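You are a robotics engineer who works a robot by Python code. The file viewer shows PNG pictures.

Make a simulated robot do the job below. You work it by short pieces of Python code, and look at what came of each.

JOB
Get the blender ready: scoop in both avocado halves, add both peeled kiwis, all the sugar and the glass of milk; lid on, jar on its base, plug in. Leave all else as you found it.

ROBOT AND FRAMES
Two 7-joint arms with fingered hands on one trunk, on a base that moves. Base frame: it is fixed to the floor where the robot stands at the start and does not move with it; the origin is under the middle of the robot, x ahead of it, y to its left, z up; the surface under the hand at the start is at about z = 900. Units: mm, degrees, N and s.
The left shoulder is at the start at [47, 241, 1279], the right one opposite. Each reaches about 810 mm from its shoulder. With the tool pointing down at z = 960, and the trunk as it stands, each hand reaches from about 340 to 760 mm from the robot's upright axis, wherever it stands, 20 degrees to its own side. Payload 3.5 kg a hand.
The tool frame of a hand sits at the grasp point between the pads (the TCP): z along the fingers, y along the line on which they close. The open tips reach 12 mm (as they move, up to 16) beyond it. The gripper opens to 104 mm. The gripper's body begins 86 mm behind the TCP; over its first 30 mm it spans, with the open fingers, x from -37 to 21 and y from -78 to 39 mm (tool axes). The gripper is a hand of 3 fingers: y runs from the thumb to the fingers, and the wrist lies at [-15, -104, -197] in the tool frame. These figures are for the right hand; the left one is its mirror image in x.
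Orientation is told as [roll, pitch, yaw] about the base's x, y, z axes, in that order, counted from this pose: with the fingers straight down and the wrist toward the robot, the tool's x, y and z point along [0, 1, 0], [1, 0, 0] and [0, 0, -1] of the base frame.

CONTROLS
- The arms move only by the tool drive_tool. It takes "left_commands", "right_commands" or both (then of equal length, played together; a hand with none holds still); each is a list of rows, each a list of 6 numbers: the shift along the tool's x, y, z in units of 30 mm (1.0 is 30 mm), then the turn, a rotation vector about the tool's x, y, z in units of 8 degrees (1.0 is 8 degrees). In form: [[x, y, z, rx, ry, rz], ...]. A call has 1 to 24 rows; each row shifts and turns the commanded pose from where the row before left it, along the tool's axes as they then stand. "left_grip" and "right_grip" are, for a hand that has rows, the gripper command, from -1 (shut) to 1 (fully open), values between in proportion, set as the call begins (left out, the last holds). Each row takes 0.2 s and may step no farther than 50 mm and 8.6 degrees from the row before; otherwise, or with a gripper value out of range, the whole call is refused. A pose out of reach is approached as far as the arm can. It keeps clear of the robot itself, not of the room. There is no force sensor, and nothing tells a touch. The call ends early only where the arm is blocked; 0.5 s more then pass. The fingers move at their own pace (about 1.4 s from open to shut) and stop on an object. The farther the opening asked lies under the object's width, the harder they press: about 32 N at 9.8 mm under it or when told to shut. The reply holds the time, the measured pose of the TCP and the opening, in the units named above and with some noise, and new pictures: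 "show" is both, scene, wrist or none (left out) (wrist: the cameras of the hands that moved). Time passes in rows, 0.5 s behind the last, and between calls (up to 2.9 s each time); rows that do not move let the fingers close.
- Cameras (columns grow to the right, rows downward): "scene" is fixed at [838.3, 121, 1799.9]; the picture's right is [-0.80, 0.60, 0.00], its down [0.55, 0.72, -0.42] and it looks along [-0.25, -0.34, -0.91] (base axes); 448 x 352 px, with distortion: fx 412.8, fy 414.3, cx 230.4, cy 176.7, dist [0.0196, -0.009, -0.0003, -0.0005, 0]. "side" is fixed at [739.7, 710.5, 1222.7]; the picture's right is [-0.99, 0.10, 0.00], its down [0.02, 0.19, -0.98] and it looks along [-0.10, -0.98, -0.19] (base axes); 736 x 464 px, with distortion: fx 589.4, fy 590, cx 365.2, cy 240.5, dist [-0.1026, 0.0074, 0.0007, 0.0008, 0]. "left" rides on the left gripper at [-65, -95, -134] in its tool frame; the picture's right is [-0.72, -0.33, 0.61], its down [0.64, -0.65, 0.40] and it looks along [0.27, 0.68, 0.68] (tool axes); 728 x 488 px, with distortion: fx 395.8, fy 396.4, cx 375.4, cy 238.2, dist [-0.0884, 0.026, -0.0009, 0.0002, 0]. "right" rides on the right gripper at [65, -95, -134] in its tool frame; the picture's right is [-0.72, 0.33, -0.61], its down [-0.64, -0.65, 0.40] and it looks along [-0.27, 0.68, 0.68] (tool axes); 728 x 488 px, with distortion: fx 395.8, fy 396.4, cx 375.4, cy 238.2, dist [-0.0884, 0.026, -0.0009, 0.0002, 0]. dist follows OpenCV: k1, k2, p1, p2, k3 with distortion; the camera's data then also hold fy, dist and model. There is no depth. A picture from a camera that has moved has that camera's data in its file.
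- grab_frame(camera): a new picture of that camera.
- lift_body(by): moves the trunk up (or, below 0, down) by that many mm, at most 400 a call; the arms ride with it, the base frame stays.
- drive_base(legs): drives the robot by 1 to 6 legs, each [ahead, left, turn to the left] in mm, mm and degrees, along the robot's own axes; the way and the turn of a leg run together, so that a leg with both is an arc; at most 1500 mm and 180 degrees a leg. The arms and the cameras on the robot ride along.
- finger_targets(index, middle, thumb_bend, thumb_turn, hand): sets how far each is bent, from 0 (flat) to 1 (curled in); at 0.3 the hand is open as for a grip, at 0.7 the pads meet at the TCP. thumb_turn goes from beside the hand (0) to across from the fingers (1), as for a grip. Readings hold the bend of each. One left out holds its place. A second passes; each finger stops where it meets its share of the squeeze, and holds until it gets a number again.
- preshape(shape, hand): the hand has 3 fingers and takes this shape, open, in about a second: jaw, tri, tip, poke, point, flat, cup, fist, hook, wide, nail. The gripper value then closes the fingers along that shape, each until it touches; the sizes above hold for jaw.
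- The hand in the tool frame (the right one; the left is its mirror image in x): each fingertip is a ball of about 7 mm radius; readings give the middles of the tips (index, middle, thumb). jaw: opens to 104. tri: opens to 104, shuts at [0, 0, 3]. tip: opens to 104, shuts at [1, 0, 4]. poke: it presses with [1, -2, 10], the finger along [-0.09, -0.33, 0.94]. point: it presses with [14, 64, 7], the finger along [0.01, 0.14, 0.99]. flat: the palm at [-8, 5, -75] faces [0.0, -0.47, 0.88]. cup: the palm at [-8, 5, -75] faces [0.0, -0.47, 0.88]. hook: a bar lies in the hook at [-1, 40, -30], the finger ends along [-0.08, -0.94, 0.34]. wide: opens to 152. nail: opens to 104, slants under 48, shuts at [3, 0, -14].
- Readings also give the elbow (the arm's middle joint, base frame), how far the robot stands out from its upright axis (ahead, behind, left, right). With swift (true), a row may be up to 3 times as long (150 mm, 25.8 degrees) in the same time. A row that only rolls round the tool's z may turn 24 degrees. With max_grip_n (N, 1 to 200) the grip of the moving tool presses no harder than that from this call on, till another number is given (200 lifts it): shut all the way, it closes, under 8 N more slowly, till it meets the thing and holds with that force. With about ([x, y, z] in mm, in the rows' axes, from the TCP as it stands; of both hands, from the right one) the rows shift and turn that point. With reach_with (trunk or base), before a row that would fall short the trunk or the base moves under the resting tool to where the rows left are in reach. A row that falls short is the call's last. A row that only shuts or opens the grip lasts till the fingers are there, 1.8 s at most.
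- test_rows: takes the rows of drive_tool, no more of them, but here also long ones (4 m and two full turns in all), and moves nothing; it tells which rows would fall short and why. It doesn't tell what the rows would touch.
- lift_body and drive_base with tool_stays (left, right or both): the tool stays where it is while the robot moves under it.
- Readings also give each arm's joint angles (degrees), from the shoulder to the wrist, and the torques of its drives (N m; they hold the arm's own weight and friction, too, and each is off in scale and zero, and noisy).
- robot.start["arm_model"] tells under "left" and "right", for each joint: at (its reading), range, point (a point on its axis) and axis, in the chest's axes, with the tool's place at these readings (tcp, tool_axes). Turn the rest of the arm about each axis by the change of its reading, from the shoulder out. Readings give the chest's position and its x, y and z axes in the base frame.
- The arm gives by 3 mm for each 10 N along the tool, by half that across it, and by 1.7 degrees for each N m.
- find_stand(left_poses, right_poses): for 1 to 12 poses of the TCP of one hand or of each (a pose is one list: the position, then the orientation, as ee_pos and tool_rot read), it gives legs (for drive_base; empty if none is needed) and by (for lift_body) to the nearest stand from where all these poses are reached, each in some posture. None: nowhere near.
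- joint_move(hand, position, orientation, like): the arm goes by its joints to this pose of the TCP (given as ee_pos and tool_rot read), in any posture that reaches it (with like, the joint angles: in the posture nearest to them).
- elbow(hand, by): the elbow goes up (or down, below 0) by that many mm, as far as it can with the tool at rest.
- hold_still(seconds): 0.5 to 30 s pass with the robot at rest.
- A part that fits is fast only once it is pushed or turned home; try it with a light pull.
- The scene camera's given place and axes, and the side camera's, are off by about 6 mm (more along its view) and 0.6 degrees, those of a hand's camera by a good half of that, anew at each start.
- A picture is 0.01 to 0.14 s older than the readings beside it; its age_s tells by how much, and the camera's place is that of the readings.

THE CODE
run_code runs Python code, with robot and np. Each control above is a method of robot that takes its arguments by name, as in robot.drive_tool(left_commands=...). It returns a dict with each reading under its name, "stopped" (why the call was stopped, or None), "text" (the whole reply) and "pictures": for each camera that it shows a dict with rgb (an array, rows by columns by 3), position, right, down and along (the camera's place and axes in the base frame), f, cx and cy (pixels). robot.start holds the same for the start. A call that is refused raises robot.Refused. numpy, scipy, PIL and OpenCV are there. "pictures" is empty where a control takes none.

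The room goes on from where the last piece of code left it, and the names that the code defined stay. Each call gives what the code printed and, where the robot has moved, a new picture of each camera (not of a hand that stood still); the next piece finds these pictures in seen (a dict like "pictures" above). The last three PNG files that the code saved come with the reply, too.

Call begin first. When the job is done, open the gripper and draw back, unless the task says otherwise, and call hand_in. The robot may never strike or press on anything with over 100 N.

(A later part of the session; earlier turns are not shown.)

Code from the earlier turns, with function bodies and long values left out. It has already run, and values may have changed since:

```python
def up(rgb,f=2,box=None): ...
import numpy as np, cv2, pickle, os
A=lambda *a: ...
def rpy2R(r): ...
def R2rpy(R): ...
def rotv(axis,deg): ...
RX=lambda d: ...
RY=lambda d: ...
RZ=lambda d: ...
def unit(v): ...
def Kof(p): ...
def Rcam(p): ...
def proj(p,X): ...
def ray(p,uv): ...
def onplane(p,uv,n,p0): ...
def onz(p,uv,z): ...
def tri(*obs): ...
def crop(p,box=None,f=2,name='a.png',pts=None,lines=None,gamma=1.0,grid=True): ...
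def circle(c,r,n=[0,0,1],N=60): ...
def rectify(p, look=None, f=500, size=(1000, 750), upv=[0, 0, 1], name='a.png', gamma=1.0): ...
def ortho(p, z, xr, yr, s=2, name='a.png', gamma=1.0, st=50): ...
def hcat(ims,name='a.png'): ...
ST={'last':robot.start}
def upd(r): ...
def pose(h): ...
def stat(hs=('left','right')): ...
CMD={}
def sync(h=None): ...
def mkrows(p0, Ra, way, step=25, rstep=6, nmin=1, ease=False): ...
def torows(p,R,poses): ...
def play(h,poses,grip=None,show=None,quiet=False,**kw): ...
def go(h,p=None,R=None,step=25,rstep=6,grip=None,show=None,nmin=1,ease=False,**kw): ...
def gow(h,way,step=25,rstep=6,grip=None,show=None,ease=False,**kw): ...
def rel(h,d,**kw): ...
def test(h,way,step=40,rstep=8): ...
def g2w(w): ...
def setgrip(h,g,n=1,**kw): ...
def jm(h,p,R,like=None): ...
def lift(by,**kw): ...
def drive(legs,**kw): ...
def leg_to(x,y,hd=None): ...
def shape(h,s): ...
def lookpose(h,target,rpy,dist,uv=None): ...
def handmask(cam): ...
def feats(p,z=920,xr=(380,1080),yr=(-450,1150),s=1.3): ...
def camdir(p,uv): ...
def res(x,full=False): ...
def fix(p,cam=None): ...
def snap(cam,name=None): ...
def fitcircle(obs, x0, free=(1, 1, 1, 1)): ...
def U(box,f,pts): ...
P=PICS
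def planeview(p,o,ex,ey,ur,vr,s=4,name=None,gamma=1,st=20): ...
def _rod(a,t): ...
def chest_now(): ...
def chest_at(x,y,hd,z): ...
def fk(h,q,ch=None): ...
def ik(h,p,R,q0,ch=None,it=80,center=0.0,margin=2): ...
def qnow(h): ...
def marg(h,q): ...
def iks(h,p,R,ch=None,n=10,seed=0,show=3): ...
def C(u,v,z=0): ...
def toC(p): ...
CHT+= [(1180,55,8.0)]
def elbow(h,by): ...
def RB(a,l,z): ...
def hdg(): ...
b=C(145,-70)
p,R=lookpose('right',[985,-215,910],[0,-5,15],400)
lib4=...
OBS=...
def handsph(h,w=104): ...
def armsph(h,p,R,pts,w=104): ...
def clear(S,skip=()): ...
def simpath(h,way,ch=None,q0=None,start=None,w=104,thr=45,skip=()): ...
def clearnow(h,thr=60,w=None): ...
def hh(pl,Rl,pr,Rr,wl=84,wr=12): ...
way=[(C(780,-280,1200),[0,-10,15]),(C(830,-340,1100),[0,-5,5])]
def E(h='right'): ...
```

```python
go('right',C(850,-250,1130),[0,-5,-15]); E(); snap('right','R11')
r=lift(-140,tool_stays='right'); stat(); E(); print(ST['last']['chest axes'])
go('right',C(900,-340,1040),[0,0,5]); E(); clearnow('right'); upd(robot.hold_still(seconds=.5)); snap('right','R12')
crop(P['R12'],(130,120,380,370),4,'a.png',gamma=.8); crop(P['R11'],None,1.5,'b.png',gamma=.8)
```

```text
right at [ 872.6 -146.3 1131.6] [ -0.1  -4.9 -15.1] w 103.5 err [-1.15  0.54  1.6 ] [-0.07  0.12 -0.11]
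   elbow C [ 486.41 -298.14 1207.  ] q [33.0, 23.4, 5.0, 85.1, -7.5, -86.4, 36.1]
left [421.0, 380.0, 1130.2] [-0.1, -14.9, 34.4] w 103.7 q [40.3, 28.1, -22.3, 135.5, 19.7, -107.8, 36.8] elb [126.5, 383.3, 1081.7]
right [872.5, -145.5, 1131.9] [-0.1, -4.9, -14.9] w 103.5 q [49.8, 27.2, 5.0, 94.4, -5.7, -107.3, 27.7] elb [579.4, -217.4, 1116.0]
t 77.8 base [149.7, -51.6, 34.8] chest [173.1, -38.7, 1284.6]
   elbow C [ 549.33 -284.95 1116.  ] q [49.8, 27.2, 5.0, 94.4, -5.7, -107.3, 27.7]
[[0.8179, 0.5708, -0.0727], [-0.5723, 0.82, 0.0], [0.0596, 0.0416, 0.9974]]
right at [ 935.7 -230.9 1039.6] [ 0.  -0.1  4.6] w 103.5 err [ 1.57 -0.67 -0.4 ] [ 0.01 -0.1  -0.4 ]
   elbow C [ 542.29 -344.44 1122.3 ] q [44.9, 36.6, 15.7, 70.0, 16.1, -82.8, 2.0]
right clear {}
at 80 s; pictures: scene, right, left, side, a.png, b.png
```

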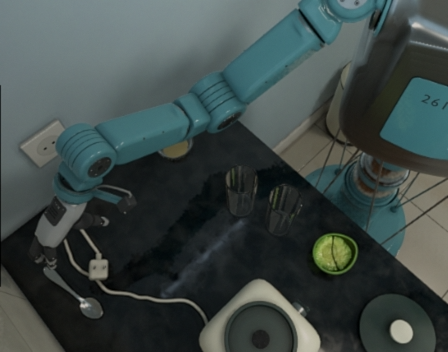

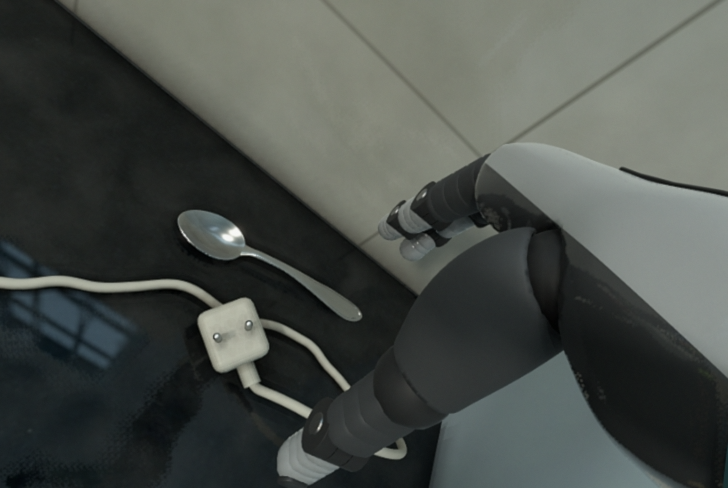

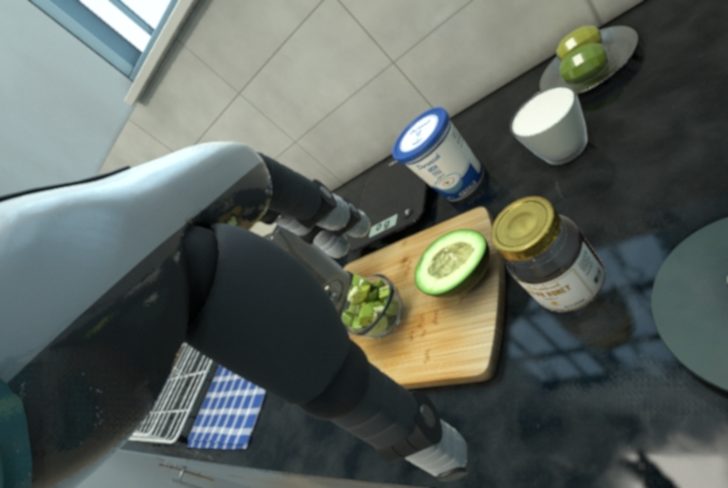

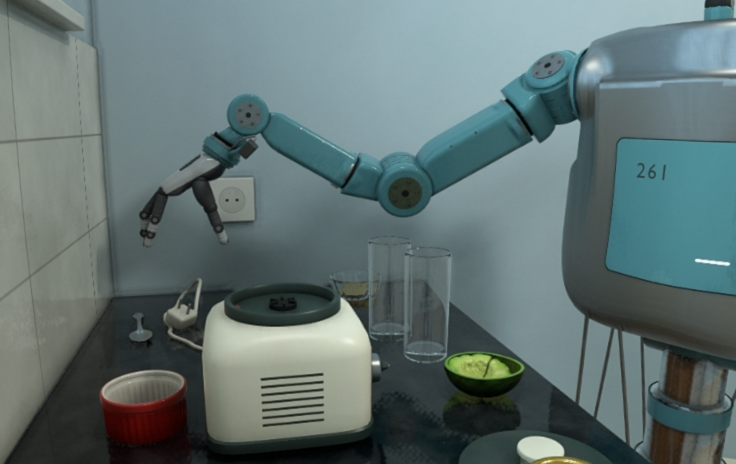

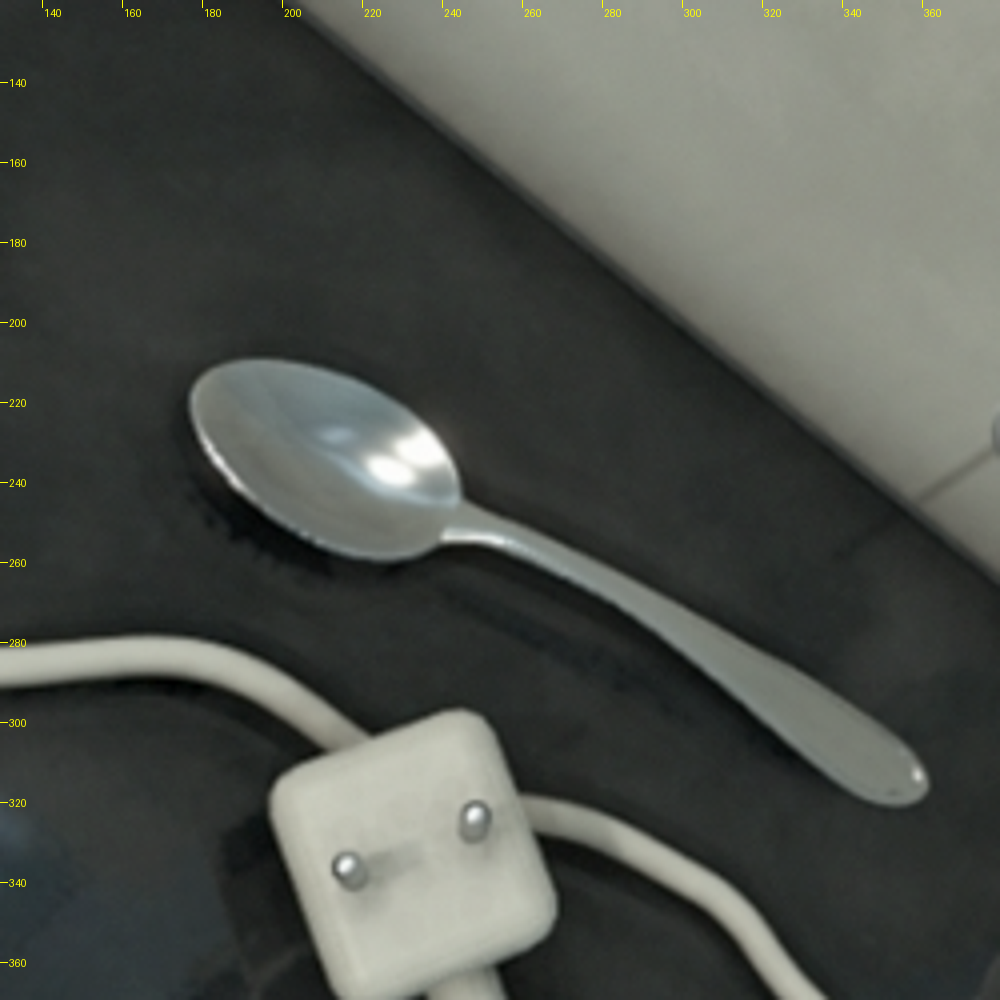

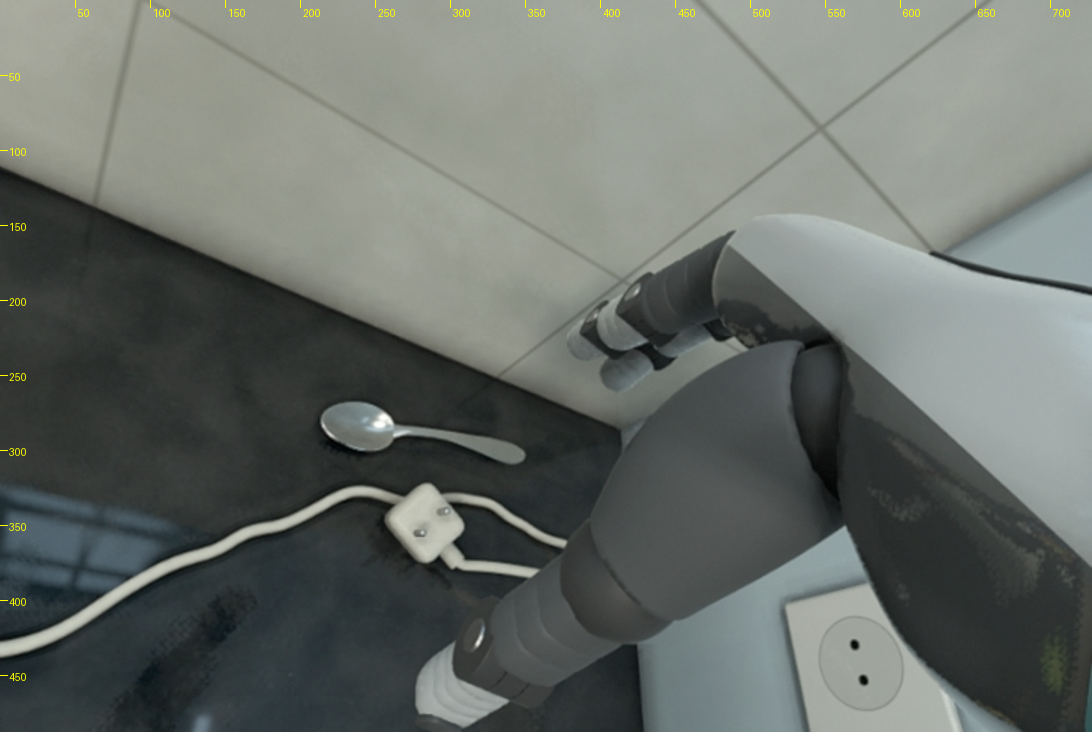

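```python
snap('side','SD1'); snap('scene','SC1')
crop(P['R11'],(200,250,370,390),6,'a.png',gamma=.8); crop(P['R10'],(190,215,360,375),6,'b.png',gamma=.8)
hcat([crop(P['SD0'],(115,265,225,360),7,None,gamma=.8),crop(P['SC0'],(30,205,130,325),6,None,gamma=.8)],'c.png')
```

```text
at 80 s; pictures: a.png, b.png, c.png
```

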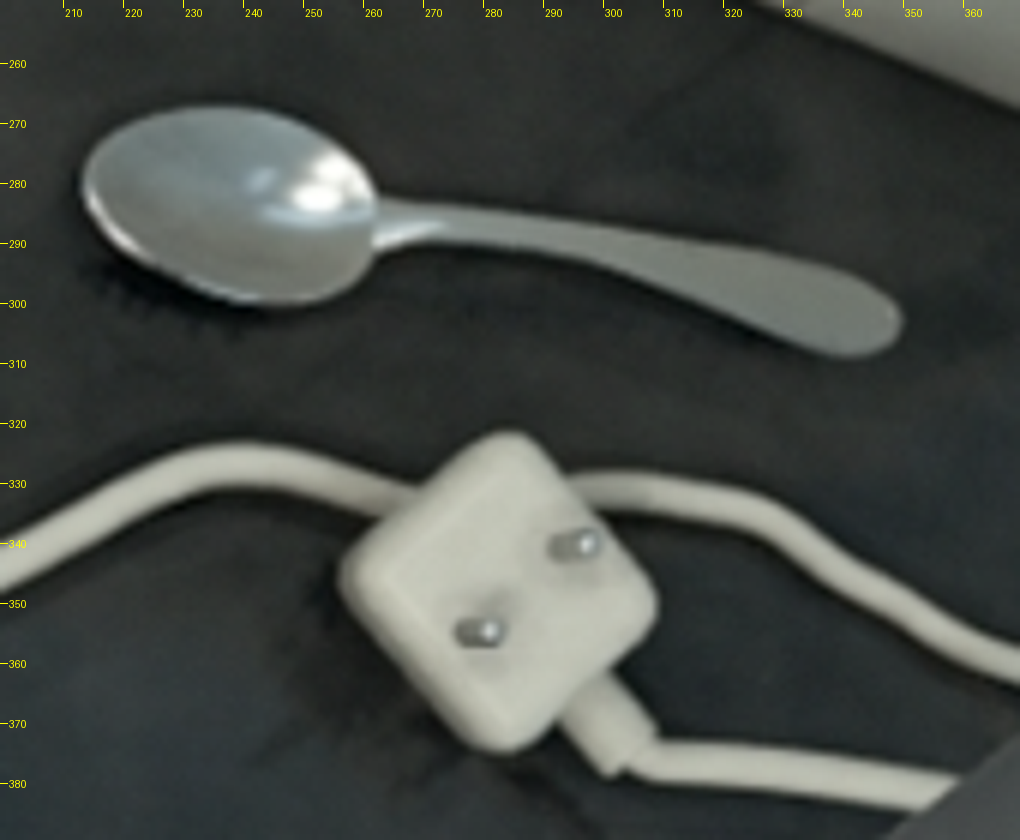

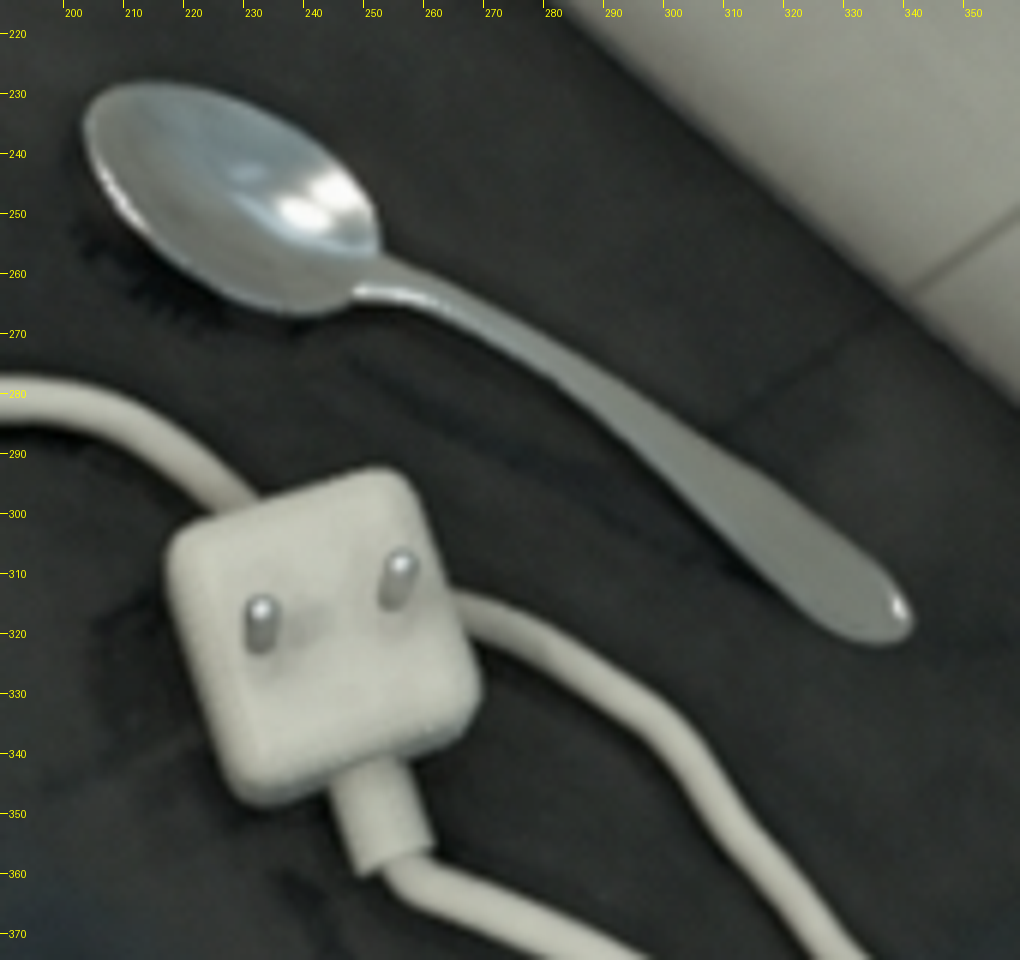

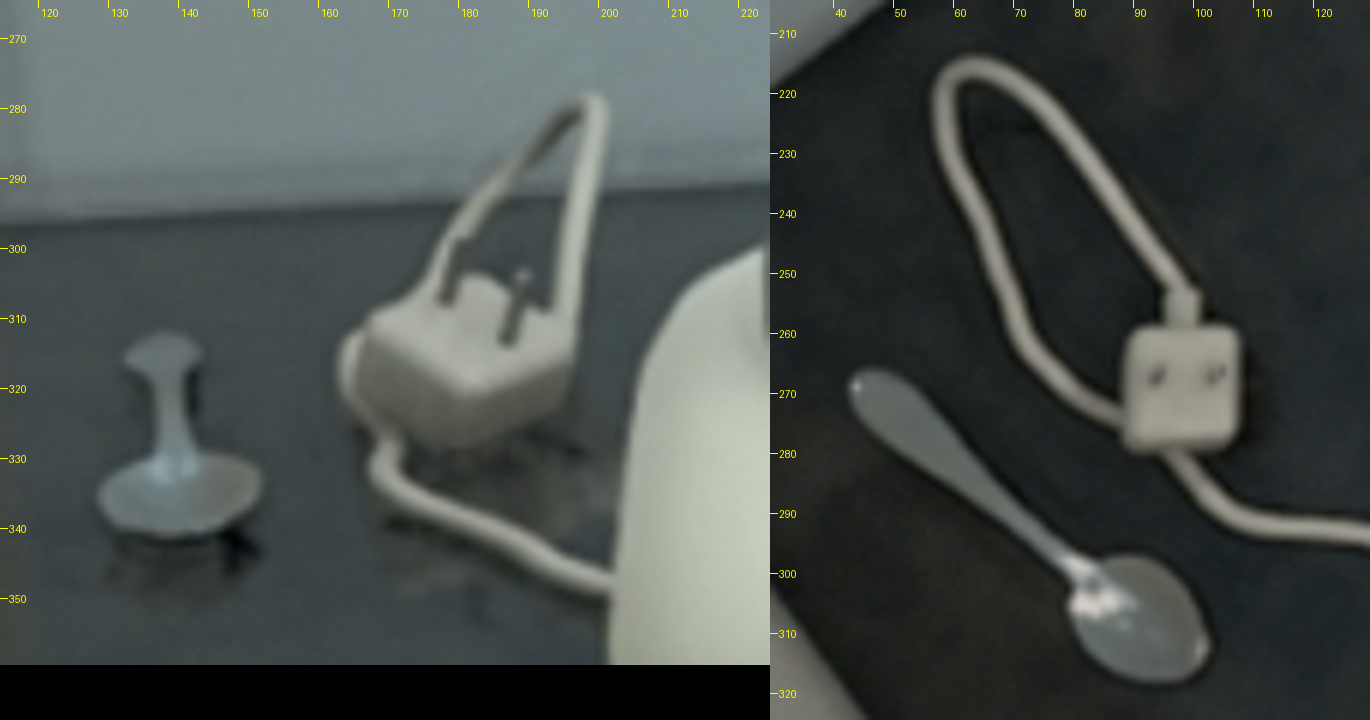

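```python
a=lambda x,y:(P['R11'],U((200,250),6,(x,y))); b=lambda x,y:(P['R10'],U((190,215),6,(x,y))); c=lambda x,y:(P['R12'],U((130,120),4,(x,y)))
pts={}
for n,obs in dict(tip=[a(84,180),b(88,108),c(195,385)],neckN=[a(373,254),b(353,296),c(441,541)],neckF=[a(379,199),b(381,252),c(461,499)],end=[a(903,324),b(909,632),c(926,793)],
   pin1=[a(490,631),b(262,610),c(348,868)],pin2=[a(587,543),b(402,564),c(477,817)],pin1b=[a(468,632),b(260,640),c(351,877)],pin2b=[a(561,548),b(393,597),c(474,827)]).items():
    pts[n],e=tri(*obs); print(n,pts[n],toC(pts[n]),e)
print('wallline',toC(onz(P['R12'],U((130,120),4,(312,0)),900)),toC(onz(P['R12'],U((130,120),4,(998,585)),900)))
ax=unit((pts['tip']-pts['end'])*A(1,1,0)); print('spoon dir',ax,np.degrees(np.arctan2(ax[1],ax[0])))
# centre line of the handle on the vertical plane through the spoon
nrm=np.cross(ax,[0,0,1]); mid=(pts['neckN']+pts['neckF'])/2
print('neck off plane',(mid-pts['end'])@nrm)
for f,L in ((a,[(400,223),(450,222),(520,230),(600,243),(680,263),(760,290),(840,312)]),(c,[(480,524),(520,540),(600,578),(680,628),(760,688),(840,742),(900,778)])):
    o=np.array([onplane(*f(*q),nrm,pts['end']) for q in L]); print(np.c_[(o-pts['end'])@ax,o[:,2]].T)
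hcat([planeview(P[k],pts['end']*A(1,1,0)+A(0,0,907),ax,-nrm,(-15,165),(-40,40),4,None,.8,10) for k in('R12','R11')],'a.png')
hcat([crop(P['R11'],(510,380,660,488),6,None),crop(P['SD0'],(200,170,265,230),8,None)],'b.png')
```

```text
tip [ 988.65 -122.92  907.65] [ 966.93 -239.96  907.65] [0.4, 0.5, 0.6]
neckN [ 998.8  -172.33  907.74] [ 971.12 -290.22  907.74] [0.8, 0.6, 0.8]
neckF [1007.73 -169.86  909.4 ] [ 980.28 -288.84  909.4 ] [0.5, 0.3, 0.4]
end [1037.52 -284.55  901.11] [ 996.17 -406.27  901.11] [0.1, 0.2, 0.3]
pin1 [ 929.32 -195.31  939.74] [ 899.39 -304.76  939.74] [0.4, 0.6, 0.7]
pin2 [ 944.65 -204.26  947.06] [ 913.54 -315.47  947.06] [0.5, 0.6, 0.7]
pin1b [ 934.56 -198.47  924.35] [ 904.22 -308.52  924.35] [0.3, 0.3, 0.2]
pin2b [ 950.33 -207.61  930.85] [ 918.78 -319.47  930.85] [0.5, 0.2, 0.5]
wallline [1063.48 -201.14  900.  ] [1058.24 -404.5   900.  ]
spoon dir [-0.29  0.96  0.  ] 106.82241058567264
neck off plane 0.050954208760202846
[[115.24 107.59  94.79  78.75  60.21  38.52  16.67]
 [910.17 913.65 915.03 915.12 912.39 906.48 902.3 ]]
[[113.53 105.88  89.38  70.14  47.58  24.5    7.21]
 [912.7  914.43 916.03 913.75 907.81 903.48 901.64]]
at 80 s; pictures: a.png, b.png
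```

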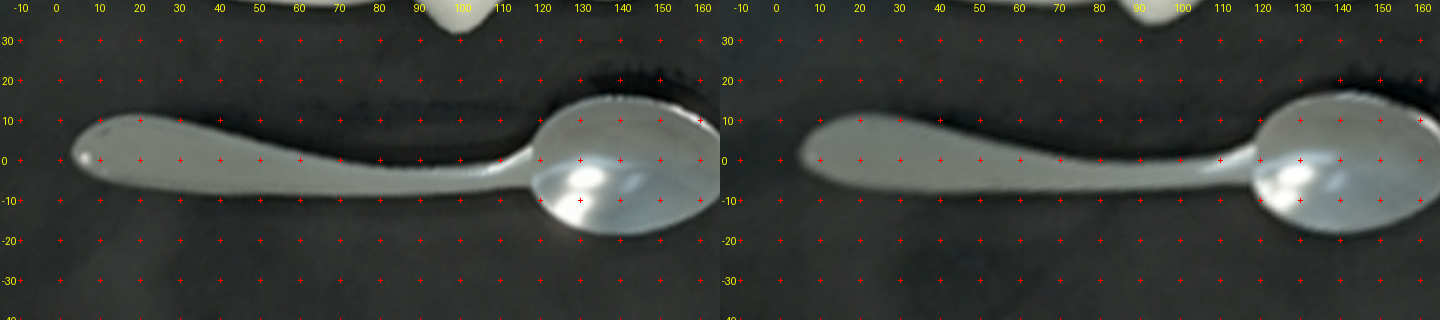

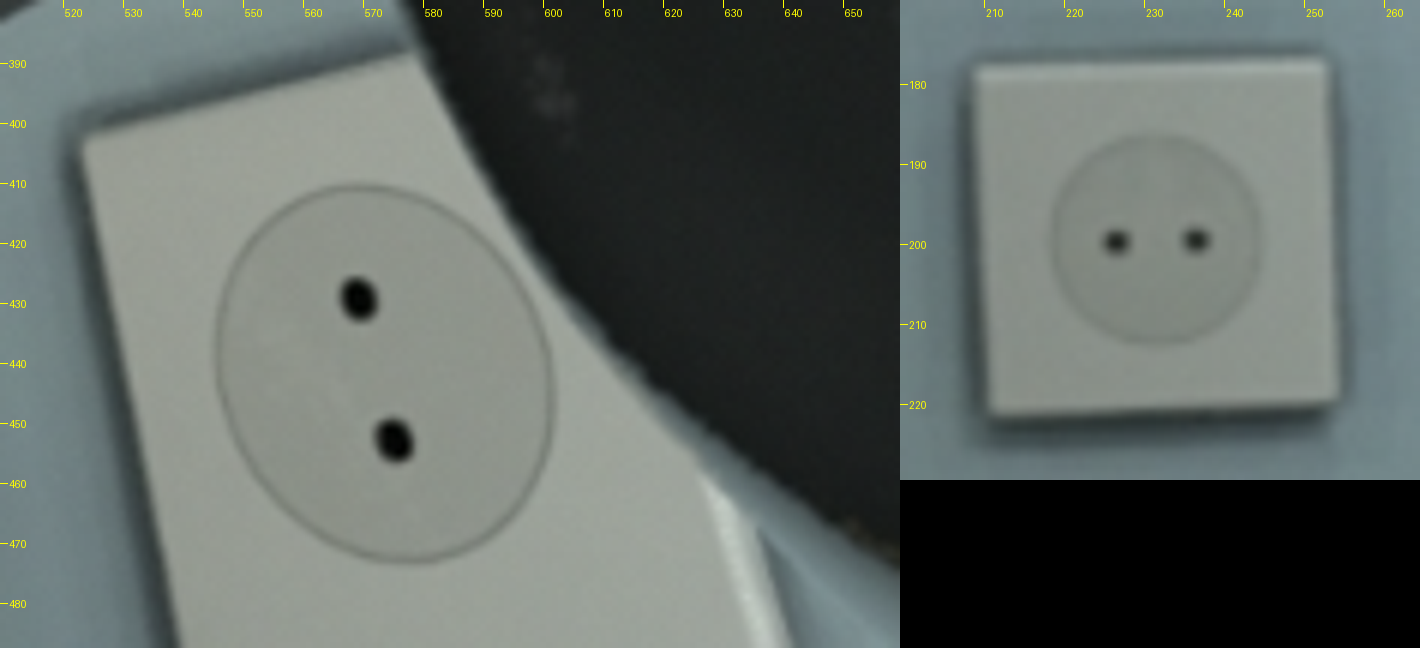

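```python
SP=dict(end=pts['end'].copy(),tip=pts['tip'].copy(),ax=ax.copy())
sprof=([0,7,24,47,60,70,80,90,106,113,118],[901.1,901.7,903.5,908,912,913.8,915.1,915.5,914,911.5,909])
def sp(s): p=SP['end']+SP['ax']*s; p[2]=np.interp(s,*sprof); return p
Rg=rpy2R([18,0,16.8]); pg=sp(68); print(pg,toC(pg))
CHT[:]=[(1180,55,8.0),(1280.4,29.1,4.3),(1430.1,9.1,0.98)]
for (u,v,hd,z) in [(160,-150,45,1235),(160,-120,45,1235),(160,-120,50,1250),(165,-150,50,1280)]:
    b=C(u,v); ch=chest_at(b[0],b[1],hd,z); print(u,v,hd,z)
    q0,_=ik('right',*CMD['right'],qnow('right'),ch)
    simpath('right',[(pg+A(0,0,80),Rg),(pg,Rg)],ch=ch,q0=q0,w=35)
```

```text
[1017.84 -219.46  913.44] [ 984.4  -339.29  913.44]
160 -150 45 1235
sim right err 0.1 minmarg 20 q [ 51.  44.  29.  35.  35. -66. -21.] elbC [ 621. -371. 1104.] {'wallB': (10, 'hand6'), 'counter': (-5, 'hand8')}
160 -120 45 1235
sim right err 0.1 minmarg 21 q [ 55.  48.  29.  26.  36. -64. -27.] elbC [ 627. -355. 1125.] {'wallB': (10, 'hand6'), 'counter': (-5, 'hand8')}
160 -120 50 1250
sim right err 0.1 minmarg 22 q [ 45.  52.  36.  28.  39. -64. -29.] elbC [ 629. -349. 1130.] {'wallB': (10, 'hand6'), 'counter': (-5, 'hand8')}
165 -150 50 1280
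sim right err 0.1 minmarg 26 q [ 44.  47.  35.  28.  39. -59. -27.] elbC [ 627. -366. 1144.] {'wallB': (10, 'hand6'), 'counter': (-5, 'hand8')}
at 80 s; pictures: none, as the robot has not moved
```

```python
go('right',C(910,-335,1040),[5,0,12],grip=g2w(36)); E()
b=C(160,-145); drive([leg_to(b[0],b[1],48)],tool_stays='right'); print(toC(RB(0,0,0))); E()
lift(-25,tool_stays='right'); E(); stat(); clearnow('right'); clearnow('left'); print(ST['last']['right_fingertips'])
```

```text
right at [ 943.  -223.1 1041.7] [ 5.1 -0.2 11.9] w 60.9 err [-0.46  0.97  1.7 ] [ 0.14 -0.17 -0.1 ]
   elbow C [ 549.82 -342.93 1135.2 ] q [48.3, 37.9, 17.4, 62.6, 24.2, -80.4, -7.1]
base [187.8, -124.7, 48.3]
[ 171.59 -146.21    0.  ]
   elbow C [ 573.06 -382.58 1083.1 ] q [24.4, 39.4, 36.7, 88.9, 24.8, -90.9, 2.4]
   elbow C [ 582.82 -384.36 1067.6 ] q [26.7, 41.6, 36.6, 90.7, 26.0, -94.7, 3.3]
left [349.9, 361.6, 1105.9] [-0.1, -15.0, 47.8] w 103.7 q [39.1, 23.7, -18.9, 136.7, 16.6, -110.2, 31.9] elb [77.9, 285.0, 1042.5]
right [943.8, -220.3, 1040.0] [5.0, -0.4, 12.0] w 36.8 q [26.7, 41.6, 36.6, 90.7, 26.0, -94.7, 3.3] elb [624.5, -312.1, 1067.6]
t 84.6 base [187.9, -124.8, 48.4] chest [207.7, -99.8, 1258.6]
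right clear {}
left clear {}
[[6.3, 24.6, 4.5], [-10.5, 25.4, 3.7], [-0.4, -25.1, 3.0]]
at 85 s; pictures: scene, right, left, side
```

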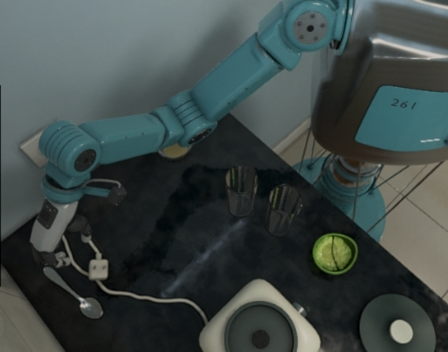

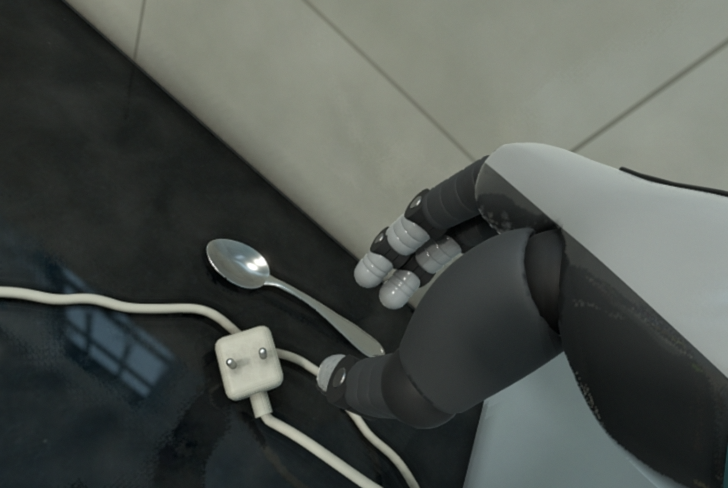

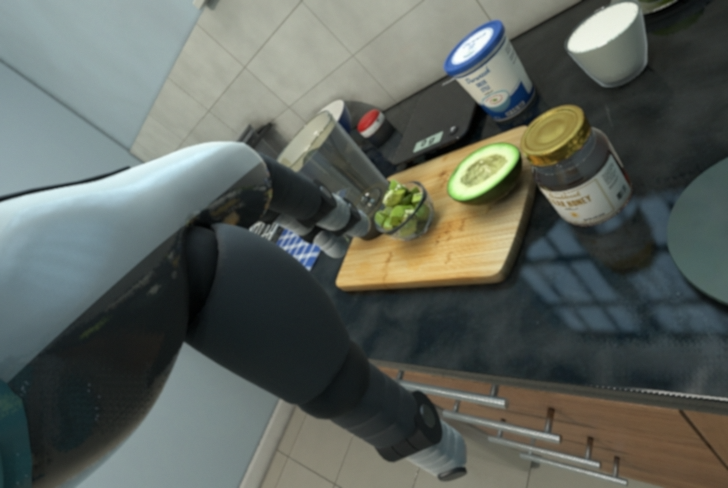

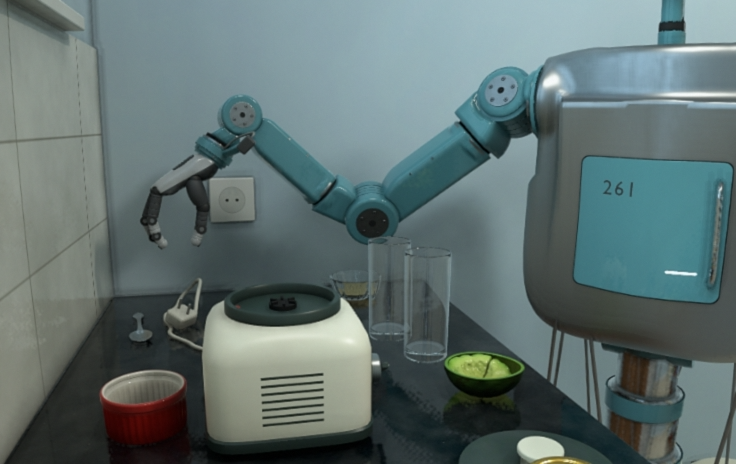

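```python
def tips(h):
    p,R=pose(h); return np.array([p+R@A(t) for t in ST['last'][h+'_fingertips']])
pg=sp(68)-Rg@A(-2,0,4)
simpath('right',[(pg+A(0,0,70),Rg),(pg+A(0,0,28),Rg)],w=30)
gow('right',[(pg+A(-15,0,80),Rg),(pg+A(0,0,28),Rg)],step=15,grip=g2w(30)); E(); upd(robot.hold_still(seconds=.5)); clearnow('right')
q=snap('right','R13'); print(tips('right')); 
crop(q,(150,120,450,400),3.5,'a.png',lines=[np.array([sp(s) for s in range(0,119,4)]+[SP['tip']])],gamma=.8)
crop(snap('side'),(90,150,290,360),4,'b.png',gamma=.8)
```

```text
sim right err 0.1 minmarg 25 q [ 42.  46.  35.  44.  36. -70. -18.] elbC [ 622. -370. 1111.] {'wallB': (11, 'hand6'), 'counter': (27, 'hand8')}
right at [1016.4 -220.4  946.7] [18.1  0.2 16.8] w 29.9 err [-1.25 -1.57  0.84] [ 0.04  0.22 -0.  ]
   elbow C [ 622.45 -369.68 1108.6 ] q [41.7, 45.7, 35.0, 43.8, 36.3, -70.5, -18.7]
right clear {'wallB': (13, 'hand6'), 'wallR': (44, 'hand0'), 'counter': (28, 'hand8')}
[[1035.4  -206.98  945.08]
 [1040.26 -222.76  939.58]
 [ 993.73 -227.07  943.66]]
at 87 s; pictures: scene, right, side, a.png, b.png
```

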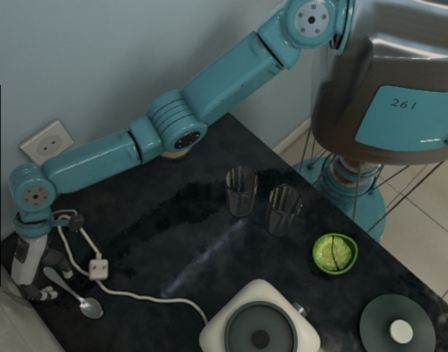

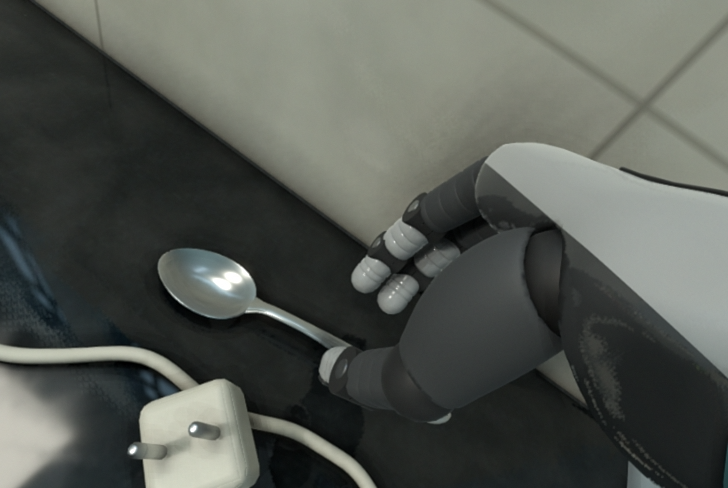

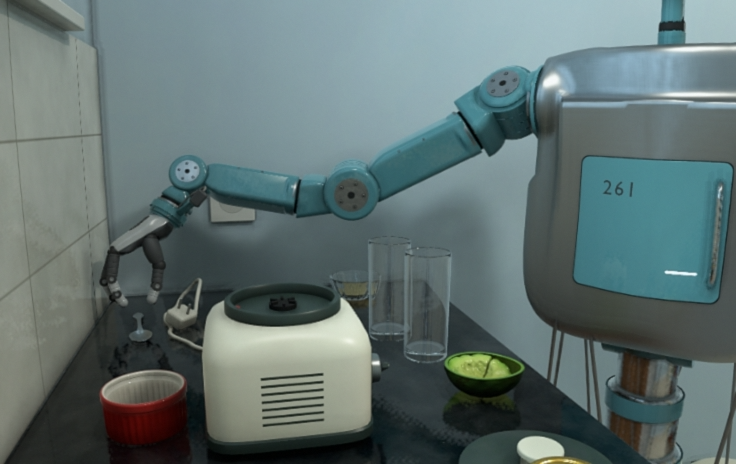

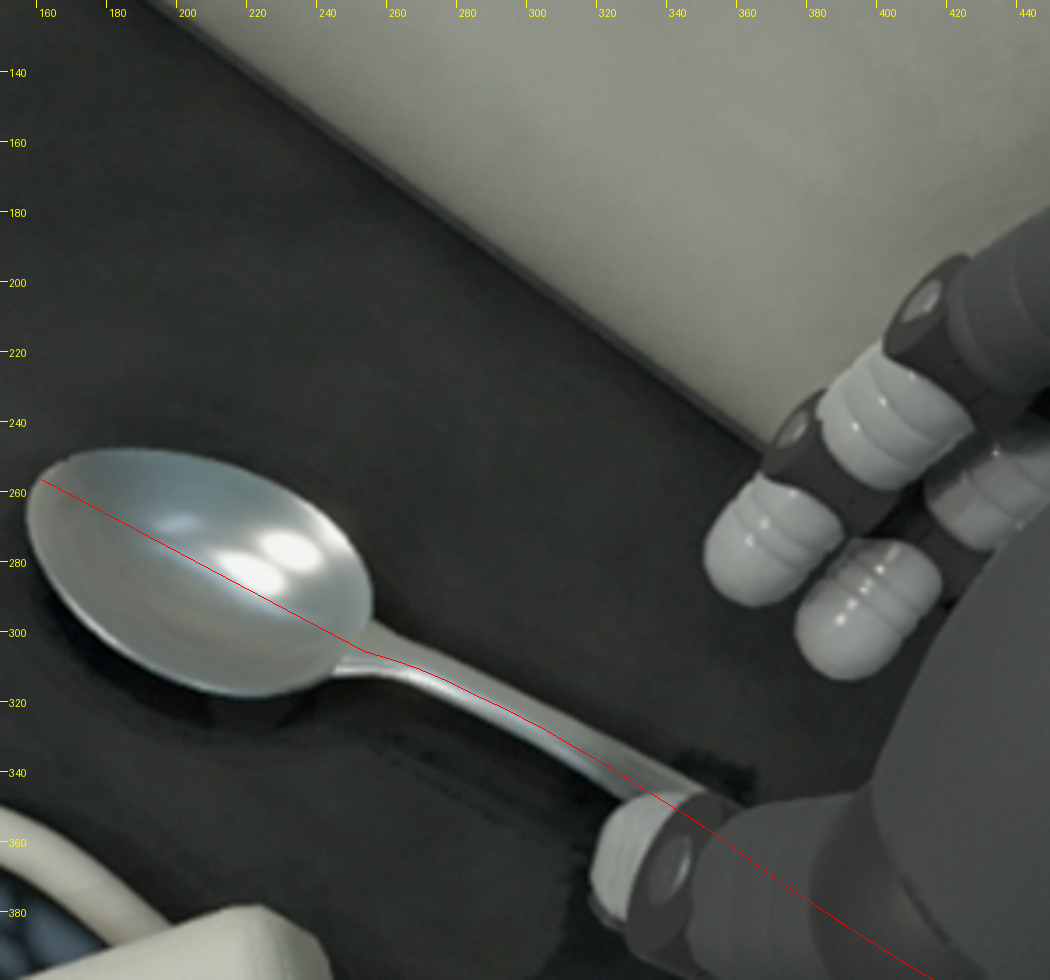

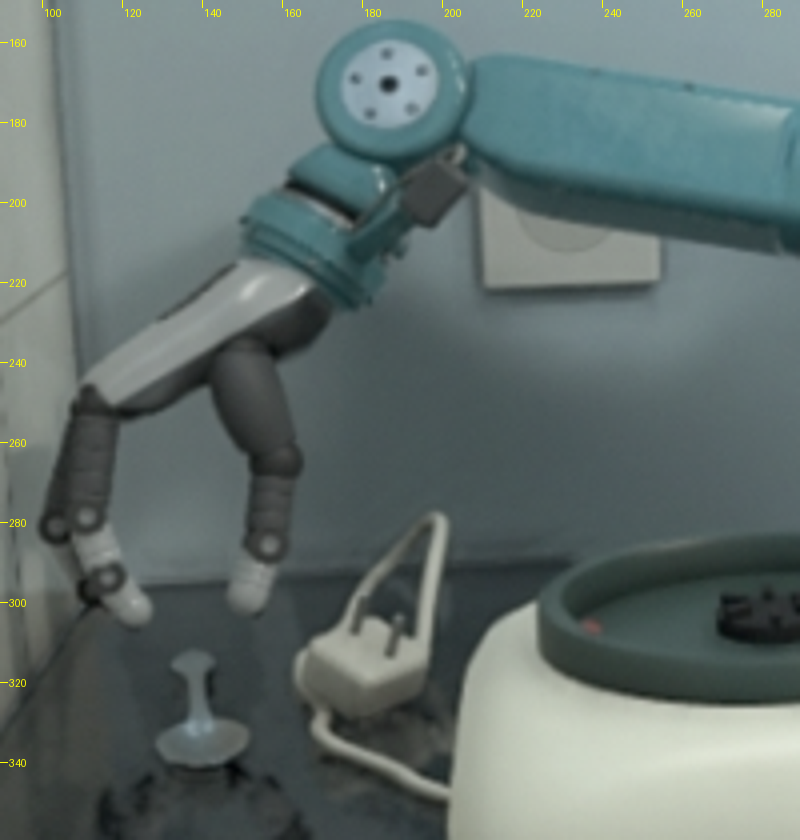

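```python
def trim(h,p,R=None,**kw):
    pm,Rm=pose(h); pc,Rc=CMD[h]
    return go(h,pc+(A(p)-pm),(R@Rm.T@Rc) if R is not None else Rc,**kw)
tgt=A(pg[0],pg[1],916.3)
go('right',tgt+A(1,1,-0.5),Rg,step=8); trim('right',tgt,nmin=2); print(tips('right'))
ims=[crop(snap('side'),(100,270,200,360),6,None,gamma=.8)]
setgrip('right',g2w(12),n=3); setgrip('right',-1,n=3,max_grip_n=12); print(ST['last']['right_fingertips'])
ims.append(crop(snap('side'),(100,270,200,360),6,None,gamma=.8)); hcat(ims,'b.png')
q=snap('right','R14'); crop(q,(150,150,450,400),3.5,'a.png',lines=[np.array([sp(s) for s in range(0,119,4)]+[SP['tip']])],gamma=.8)
```

```text
right at [1017.  -219.6  916.4] [18.1  0.2 16.8] w 29.9 err [-1.65 -1.77  0.6 ] [ 0.04  0.22 -0.  ]
right at [1019.4 -218.1  915.7] [18.1  0.1 16.8] w 29.9 err [ 0.11 -1.05  0.  ] [ 0.07  0.12 -0.  ]
[[1038.4  -204.58  913.78]
 [1043.26 -220.36  908.28]
 [ 996.73 -224.67  912.36]]
right at [1019.1 -217.6  918. ] [18.1  0.1 16.8] w 11.8 err [-0.19 -0.55  2.3 ] [ 0.07  0.12 -0.  ]
right at [1019.5 -217.8  920.9] [18.2  0.  16.7] w 7.8 err [ 0.21 -0.75  5.2 ] [ 0.19  0.06 -0.1 ]
[[4.7, 6.7, 2.3], [-11.2, 10.9, 2.8], [0.8, -6.9, 1.4]]
at 92 s; pictures: scene, right, side, b.png, a.png
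```

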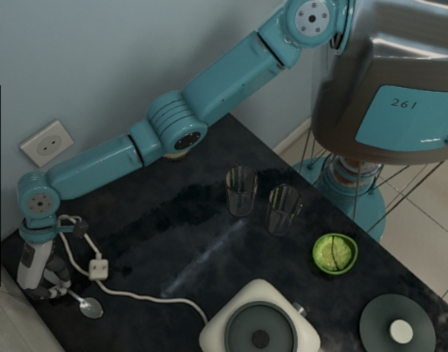

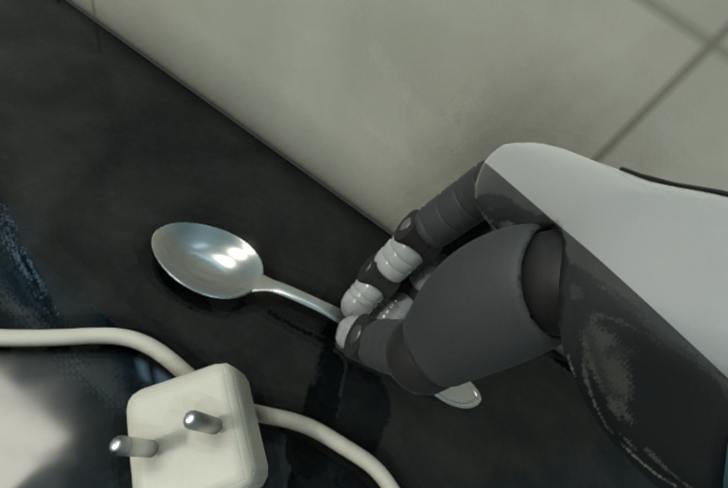

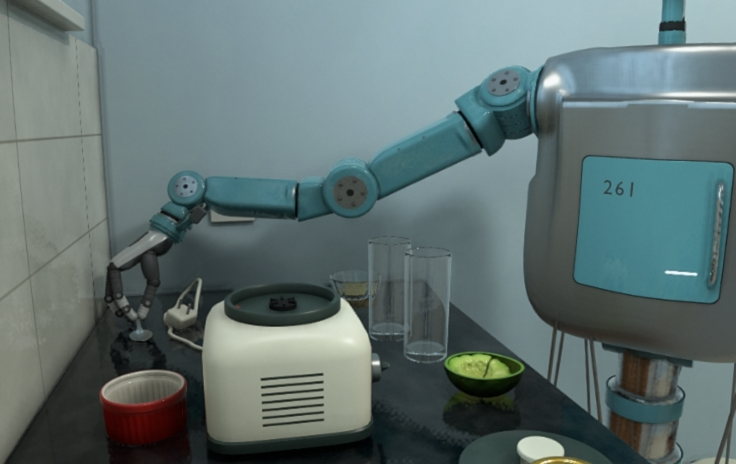

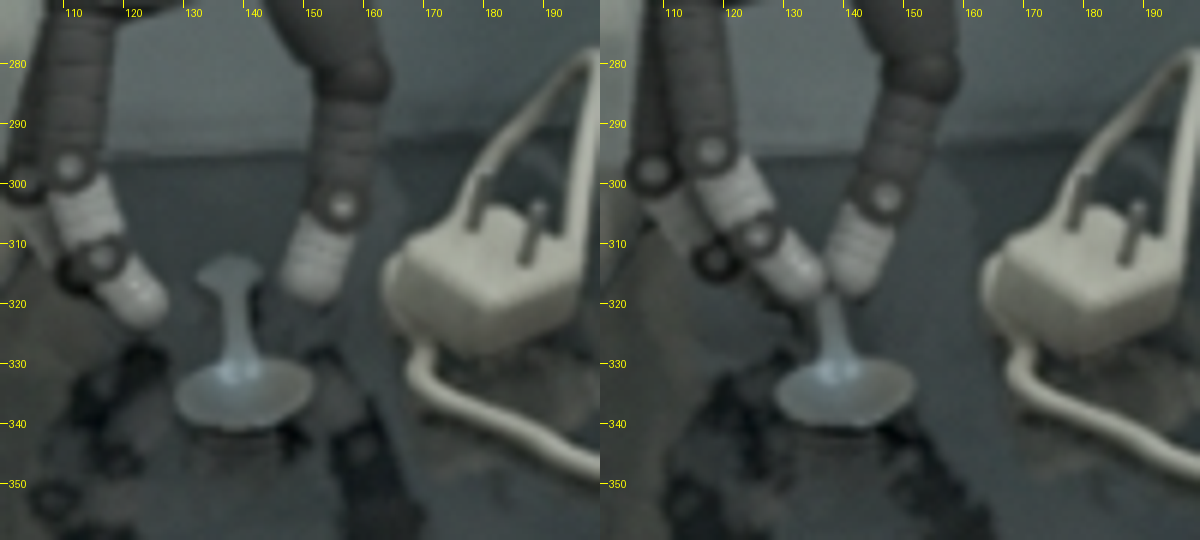

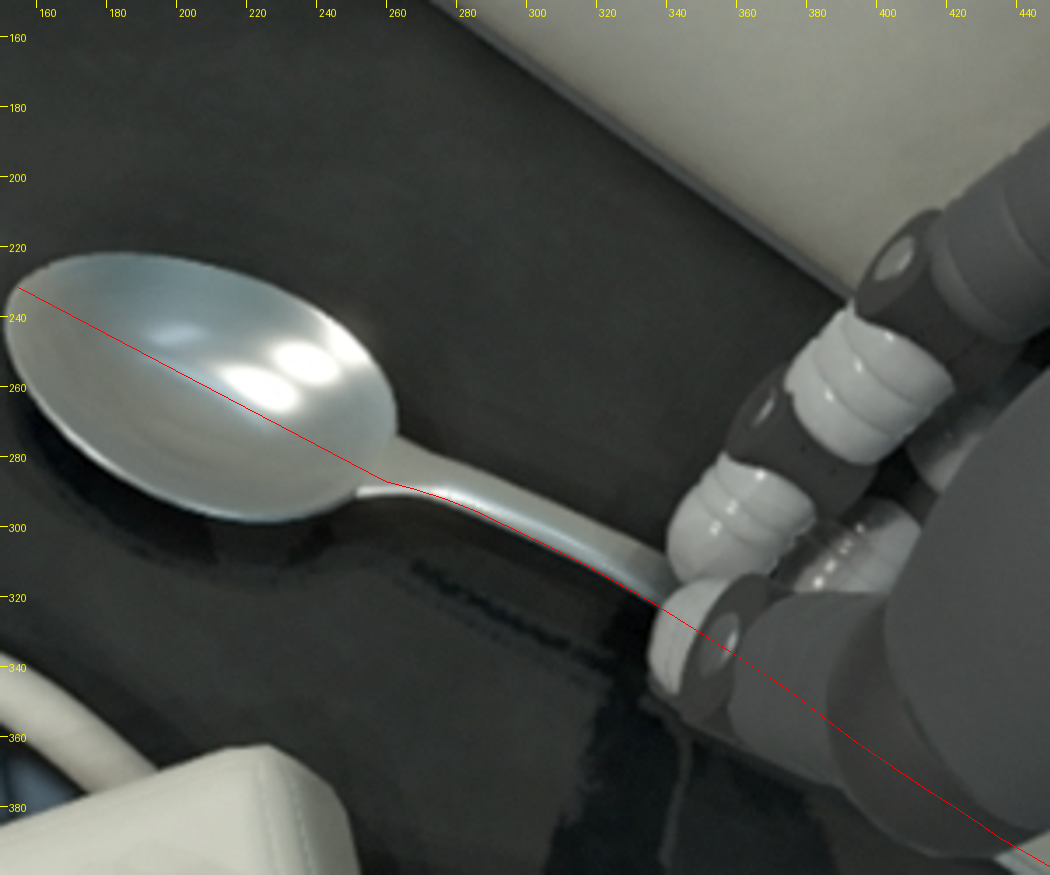

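```python
setgrip('right',g2w(30),n=3); upd(robot.hold_still(seconds=.7))
def ballz(p,T,r=7): return [circle(t,r,t-p['position'],30) for t in T]
q=snap('right','R15'); T=tips('right'); print(T)
crop(q,(280,220,440,400),6,'a.png',lines=ballz(q,T)+[np.array([sp(s) for s in range(0,119,4)]+[SP['tip']])],gamma=.8)
s=snap('side','SD2'); crop(s,(100,270,200,360),10,'b.png',lines=ballz(s,T)+[np.array([sp(s) for s in range(0,119,4)]+[SP['tip']])],pts=[pts[k] for k in('pin1','pin2','pin1b','pin2b')],gamma=.8)
```

```text
right at [1019.7 -216.9  916.4] [18.   0.2 16.9] w 30.3 err [0.41 0.15 0.7 ] [-0.06  0.19  0.1 ]
[[1038.25 -203.71  914.47]
 [1043.6  -220.34  909.01]
 [ 997.92 -222.31  914.23]]
at 94 s; pictures: scene, right, side, a.png, b.png
```

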